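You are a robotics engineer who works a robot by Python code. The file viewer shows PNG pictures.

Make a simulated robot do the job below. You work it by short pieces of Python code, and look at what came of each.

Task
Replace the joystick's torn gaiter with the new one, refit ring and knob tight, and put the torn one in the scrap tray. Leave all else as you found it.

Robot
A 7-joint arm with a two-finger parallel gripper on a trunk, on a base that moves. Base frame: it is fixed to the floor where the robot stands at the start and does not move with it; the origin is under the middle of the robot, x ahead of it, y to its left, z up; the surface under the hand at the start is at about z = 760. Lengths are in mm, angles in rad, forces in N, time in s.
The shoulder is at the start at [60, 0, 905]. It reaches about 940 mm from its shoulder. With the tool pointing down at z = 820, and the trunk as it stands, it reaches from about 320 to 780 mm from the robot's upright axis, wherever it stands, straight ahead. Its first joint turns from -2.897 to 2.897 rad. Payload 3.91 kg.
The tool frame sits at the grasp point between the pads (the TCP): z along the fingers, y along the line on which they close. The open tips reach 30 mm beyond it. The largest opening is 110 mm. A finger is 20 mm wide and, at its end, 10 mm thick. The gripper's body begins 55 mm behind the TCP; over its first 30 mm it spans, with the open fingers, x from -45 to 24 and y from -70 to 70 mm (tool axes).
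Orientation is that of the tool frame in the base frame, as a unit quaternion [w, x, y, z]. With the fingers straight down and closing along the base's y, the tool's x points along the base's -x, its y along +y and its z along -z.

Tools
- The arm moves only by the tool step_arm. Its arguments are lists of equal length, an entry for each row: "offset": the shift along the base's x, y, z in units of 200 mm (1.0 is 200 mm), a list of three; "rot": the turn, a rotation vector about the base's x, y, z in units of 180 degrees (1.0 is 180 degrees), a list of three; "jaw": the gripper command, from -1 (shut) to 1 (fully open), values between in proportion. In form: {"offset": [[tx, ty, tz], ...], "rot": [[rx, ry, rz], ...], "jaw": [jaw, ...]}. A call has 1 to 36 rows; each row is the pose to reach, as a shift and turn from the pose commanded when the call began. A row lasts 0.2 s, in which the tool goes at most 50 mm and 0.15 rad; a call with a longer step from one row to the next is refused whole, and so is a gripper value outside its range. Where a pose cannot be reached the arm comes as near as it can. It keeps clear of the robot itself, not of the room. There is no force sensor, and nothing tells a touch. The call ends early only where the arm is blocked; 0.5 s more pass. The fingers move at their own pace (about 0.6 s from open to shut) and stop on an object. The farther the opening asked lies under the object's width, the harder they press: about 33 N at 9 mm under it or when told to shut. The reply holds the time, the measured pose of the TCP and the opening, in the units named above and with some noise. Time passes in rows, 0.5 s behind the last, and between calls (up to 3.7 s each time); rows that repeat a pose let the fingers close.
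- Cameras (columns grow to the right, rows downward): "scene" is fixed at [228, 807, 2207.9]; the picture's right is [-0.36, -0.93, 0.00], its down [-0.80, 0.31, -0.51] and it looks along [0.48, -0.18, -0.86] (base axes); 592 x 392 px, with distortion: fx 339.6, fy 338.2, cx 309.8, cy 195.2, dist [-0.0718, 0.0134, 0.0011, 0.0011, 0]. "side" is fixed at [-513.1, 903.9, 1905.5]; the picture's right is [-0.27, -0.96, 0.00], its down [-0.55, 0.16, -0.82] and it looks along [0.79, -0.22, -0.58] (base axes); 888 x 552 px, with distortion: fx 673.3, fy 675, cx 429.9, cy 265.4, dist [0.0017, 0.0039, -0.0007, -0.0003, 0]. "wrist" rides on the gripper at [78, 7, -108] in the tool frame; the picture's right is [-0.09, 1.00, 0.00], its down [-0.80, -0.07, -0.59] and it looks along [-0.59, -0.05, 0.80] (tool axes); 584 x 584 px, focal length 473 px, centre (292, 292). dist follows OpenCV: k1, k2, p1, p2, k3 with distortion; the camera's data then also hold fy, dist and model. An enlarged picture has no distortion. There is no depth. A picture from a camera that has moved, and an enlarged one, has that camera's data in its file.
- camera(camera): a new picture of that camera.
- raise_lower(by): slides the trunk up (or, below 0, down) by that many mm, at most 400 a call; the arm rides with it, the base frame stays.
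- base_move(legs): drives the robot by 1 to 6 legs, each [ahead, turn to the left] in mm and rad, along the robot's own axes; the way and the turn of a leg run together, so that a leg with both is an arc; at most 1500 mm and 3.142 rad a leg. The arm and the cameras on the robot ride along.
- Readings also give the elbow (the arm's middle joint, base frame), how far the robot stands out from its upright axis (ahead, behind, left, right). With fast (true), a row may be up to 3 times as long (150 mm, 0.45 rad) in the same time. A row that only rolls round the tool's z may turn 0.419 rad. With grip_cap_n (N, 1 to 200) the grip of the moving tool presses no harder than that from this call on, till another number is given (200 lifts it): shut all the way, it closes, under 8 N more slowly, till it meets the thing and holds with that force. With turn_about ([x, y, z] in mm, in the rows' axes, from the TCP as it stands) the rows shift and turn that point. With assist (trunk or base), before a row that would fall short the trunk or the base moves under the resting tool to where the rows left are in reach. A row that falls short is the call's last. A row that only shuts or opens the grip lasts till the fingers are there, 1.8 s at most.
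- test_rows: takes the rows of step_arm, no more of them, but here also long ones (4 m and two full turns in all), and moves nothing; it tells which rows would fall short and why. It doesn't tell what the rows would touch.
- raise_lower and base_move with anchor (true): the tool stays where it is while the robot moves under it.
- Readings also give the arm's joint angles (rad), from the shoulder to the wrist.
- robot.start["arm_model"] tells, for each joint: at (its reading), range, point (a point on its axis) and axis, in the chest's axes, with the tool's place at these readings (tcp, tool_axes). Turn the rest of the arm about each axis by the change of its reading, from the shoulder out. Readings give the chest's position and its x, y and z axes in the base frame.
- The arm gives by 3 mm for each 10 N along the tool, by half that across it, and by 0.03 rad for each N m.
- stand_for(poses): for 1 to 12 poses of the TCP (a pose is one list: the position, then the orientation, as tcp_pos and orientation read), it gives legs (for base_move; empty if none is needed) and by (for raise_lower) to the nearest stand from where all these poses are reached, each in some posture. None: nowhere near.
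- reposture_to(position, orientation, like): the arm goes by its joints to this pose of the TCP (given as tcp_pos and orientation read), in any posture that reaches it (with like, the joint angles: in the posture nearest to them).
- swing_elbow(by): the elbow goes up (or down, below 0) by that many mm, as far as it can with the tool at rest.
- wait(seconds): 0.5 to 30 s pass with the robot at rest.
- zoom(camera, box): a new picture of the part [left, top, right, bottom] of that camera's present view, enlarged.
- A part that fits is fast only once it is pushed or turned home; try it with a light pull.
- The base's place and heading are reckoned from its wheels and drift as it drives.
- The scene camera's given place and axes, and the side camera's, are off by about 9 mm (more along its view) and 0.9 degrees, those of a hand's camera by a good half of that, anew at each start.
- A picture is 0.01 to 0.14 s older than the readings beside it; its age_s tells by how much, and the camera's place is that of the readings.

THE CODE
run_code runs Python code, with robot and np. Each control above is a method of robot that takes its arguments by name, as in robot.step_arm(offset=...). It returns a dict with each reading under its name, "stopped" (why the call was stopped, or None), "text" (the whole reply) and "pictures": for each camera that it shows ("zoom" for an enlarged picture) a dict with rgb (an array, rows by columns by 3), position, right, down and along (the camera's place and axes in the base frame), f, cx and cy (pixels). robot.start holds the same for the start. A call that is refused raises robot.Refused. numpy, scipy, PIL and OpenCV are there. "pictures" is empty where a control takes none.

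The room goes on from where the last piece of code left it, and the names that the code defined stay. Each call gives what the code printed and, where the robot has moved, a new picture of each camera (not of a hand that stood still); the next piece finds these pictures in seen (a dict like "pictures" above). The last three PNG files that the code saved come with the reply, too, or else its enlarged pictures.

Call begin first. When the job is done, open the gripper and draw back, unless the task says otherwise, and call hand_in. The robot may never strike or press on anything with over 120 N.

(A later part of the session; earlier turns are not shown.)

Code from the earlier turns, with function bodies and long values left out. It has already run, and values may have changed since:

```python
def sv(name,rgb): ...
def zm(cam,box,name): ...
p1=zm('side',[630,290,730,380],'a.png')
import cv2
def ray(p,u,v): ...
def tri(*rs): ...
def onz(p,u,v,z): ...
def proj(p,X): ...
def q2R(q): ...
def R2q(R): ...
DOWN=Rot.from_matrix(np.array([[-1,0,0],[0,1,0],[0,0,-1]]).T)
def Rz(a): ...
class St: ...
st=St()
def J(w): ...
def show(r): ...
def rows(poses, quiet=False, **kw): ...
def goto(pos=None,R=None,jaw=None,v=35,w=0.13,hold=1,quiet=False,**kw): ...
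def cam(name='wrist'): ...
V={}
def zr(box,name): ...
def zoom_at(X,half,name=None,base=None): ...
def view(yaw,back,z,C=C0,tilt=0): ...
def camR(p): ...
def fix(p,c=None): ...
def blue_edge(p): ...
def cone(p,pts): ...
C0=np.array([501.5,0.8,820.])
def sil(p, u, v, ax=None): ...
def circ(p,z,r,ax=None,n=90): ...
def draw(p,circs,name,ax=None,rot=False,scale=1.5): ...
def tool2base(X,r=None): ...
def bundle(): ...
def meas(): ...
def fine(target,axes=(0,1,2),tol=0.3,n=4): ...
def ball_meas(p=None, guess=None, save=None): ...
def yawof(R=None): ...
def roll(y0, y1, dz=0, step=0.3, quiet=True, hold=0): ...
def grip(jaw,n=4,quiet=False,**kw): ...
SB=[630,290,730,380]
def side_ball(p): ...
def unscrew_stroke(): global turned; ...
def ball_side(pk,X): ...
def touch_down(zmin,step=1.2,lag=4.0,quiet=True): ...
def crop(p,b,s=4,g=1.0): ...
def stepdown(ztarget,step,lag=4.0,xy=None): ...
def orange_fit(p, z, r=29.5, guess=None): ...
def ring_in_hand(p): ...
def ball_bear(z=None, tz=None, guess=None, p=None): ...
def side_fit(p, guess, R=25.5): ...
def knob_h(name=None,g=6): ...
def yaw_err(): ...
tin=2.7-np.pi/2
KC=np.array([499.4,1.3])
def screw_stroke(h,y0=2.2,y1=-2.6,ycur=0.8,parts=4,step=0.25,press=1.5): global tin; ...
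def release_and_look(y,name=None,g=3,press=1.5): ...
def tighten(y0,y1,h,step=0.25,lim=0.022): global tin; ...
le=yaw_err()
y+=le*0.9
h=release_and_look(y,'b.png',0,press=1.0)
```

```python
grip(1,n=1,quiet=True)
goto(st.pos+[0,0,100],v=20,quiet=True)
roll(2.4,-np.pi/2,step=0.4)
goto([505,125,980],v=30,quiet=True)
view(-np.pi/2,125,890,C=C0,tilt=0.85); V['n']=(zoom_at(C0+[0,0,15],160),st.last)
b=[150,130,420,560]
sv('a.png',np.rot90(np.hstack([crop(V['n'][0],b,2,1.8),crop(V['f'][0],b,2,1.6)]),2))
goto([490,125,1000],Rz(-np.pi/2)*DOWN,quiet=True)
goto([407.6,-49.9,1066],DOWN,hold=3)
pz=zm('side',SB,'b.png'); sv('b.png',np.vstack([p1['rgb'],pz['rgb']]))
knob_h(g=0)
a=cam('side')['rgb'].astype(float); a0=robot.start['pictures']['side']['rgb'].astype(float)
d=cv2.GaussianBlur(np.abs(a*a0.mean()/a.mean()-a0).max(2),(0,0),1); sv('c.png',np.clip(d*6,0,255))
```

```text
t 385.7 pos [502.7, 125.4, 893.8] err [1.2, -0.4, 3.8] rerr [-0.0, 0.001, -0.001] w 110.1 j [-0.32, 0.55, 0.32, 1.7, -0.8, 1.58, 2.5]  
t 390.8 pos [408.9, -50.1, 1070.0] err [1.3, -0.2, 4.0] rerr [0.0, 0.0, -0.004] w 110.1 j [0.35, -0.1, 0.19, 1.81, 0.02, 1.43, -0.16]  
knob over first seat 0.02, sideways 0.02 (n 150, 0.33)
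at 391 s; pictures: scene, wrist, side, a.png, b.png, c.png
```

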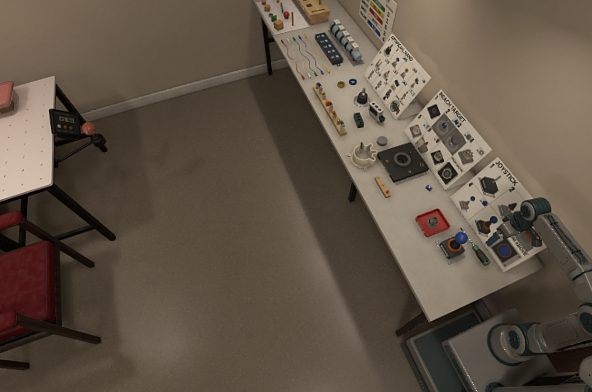

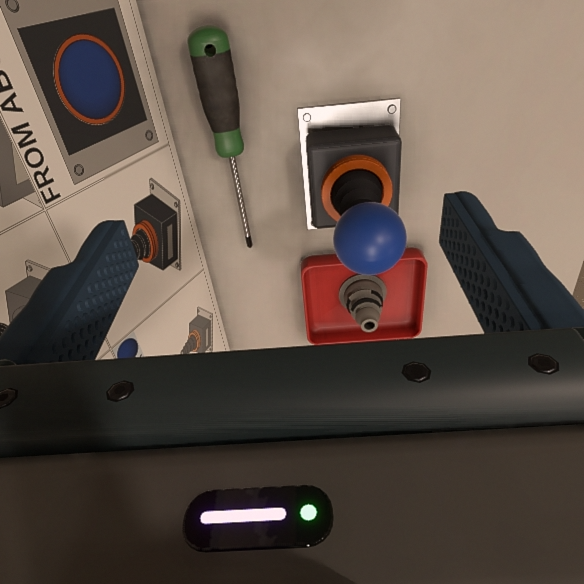

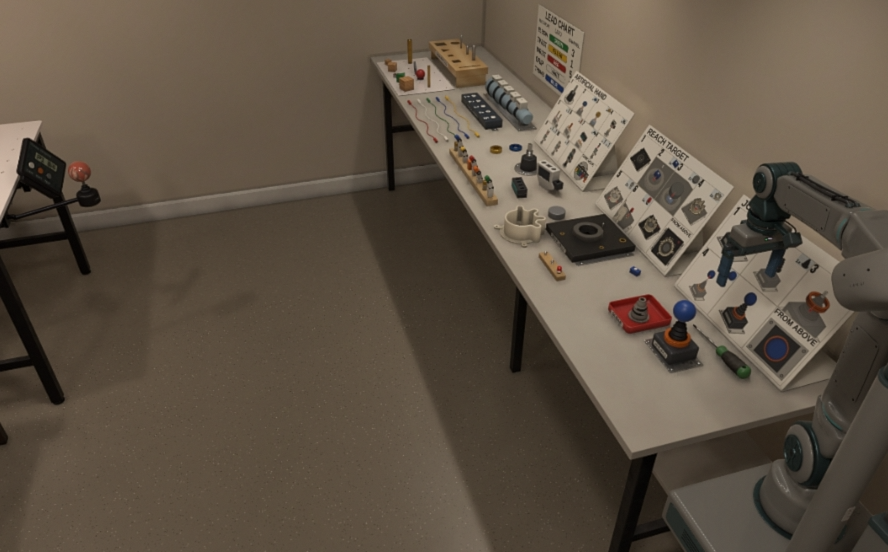

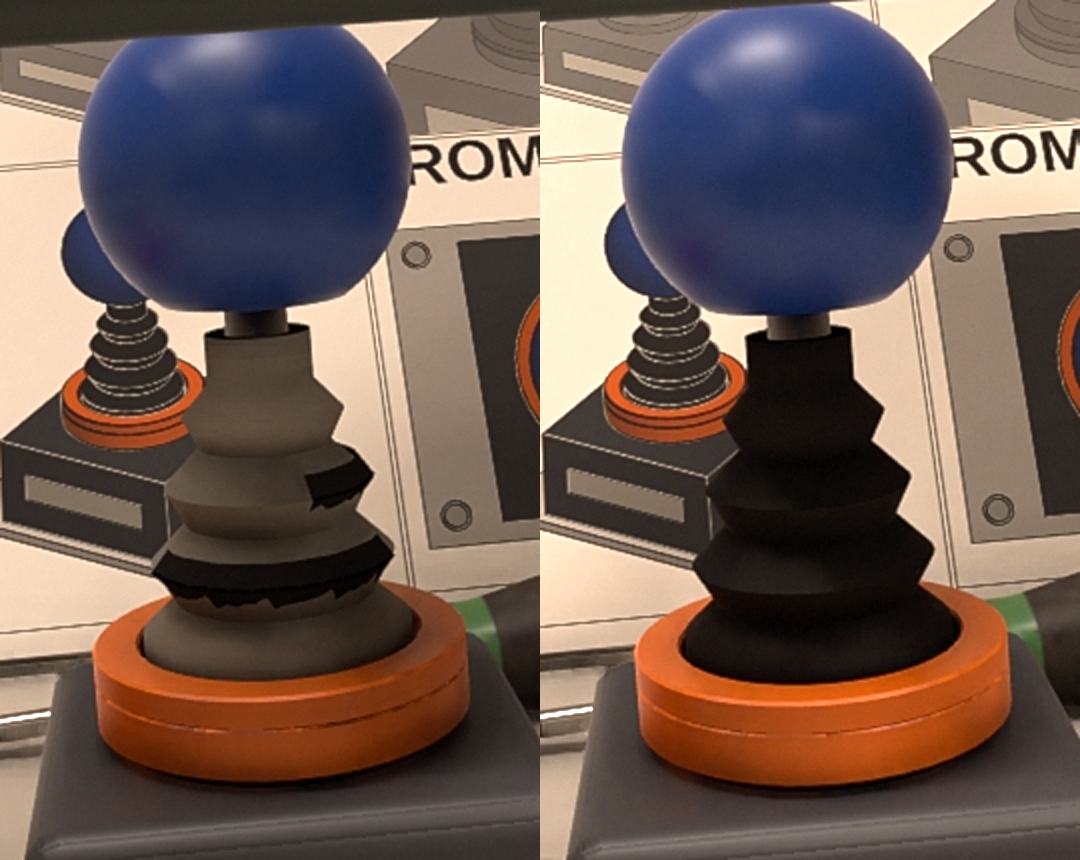

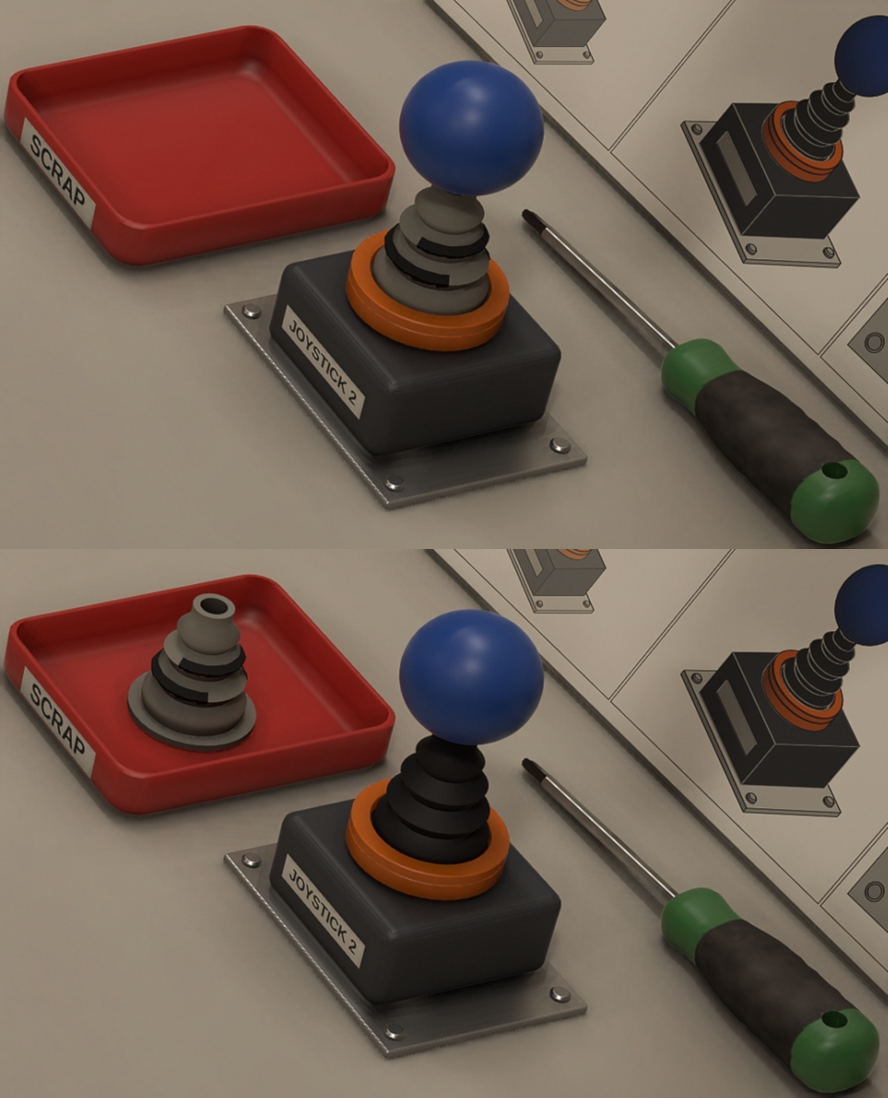

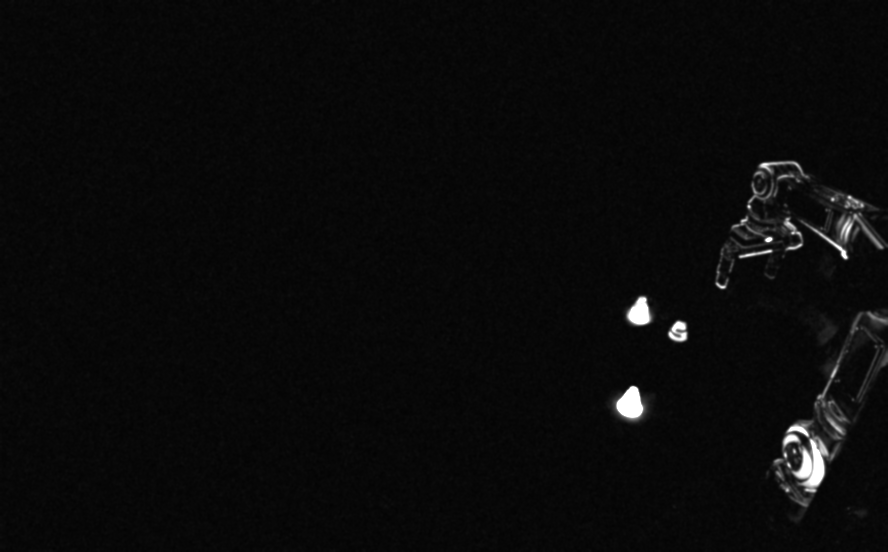

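Request:
hand_in()

```text
Handed in.
```

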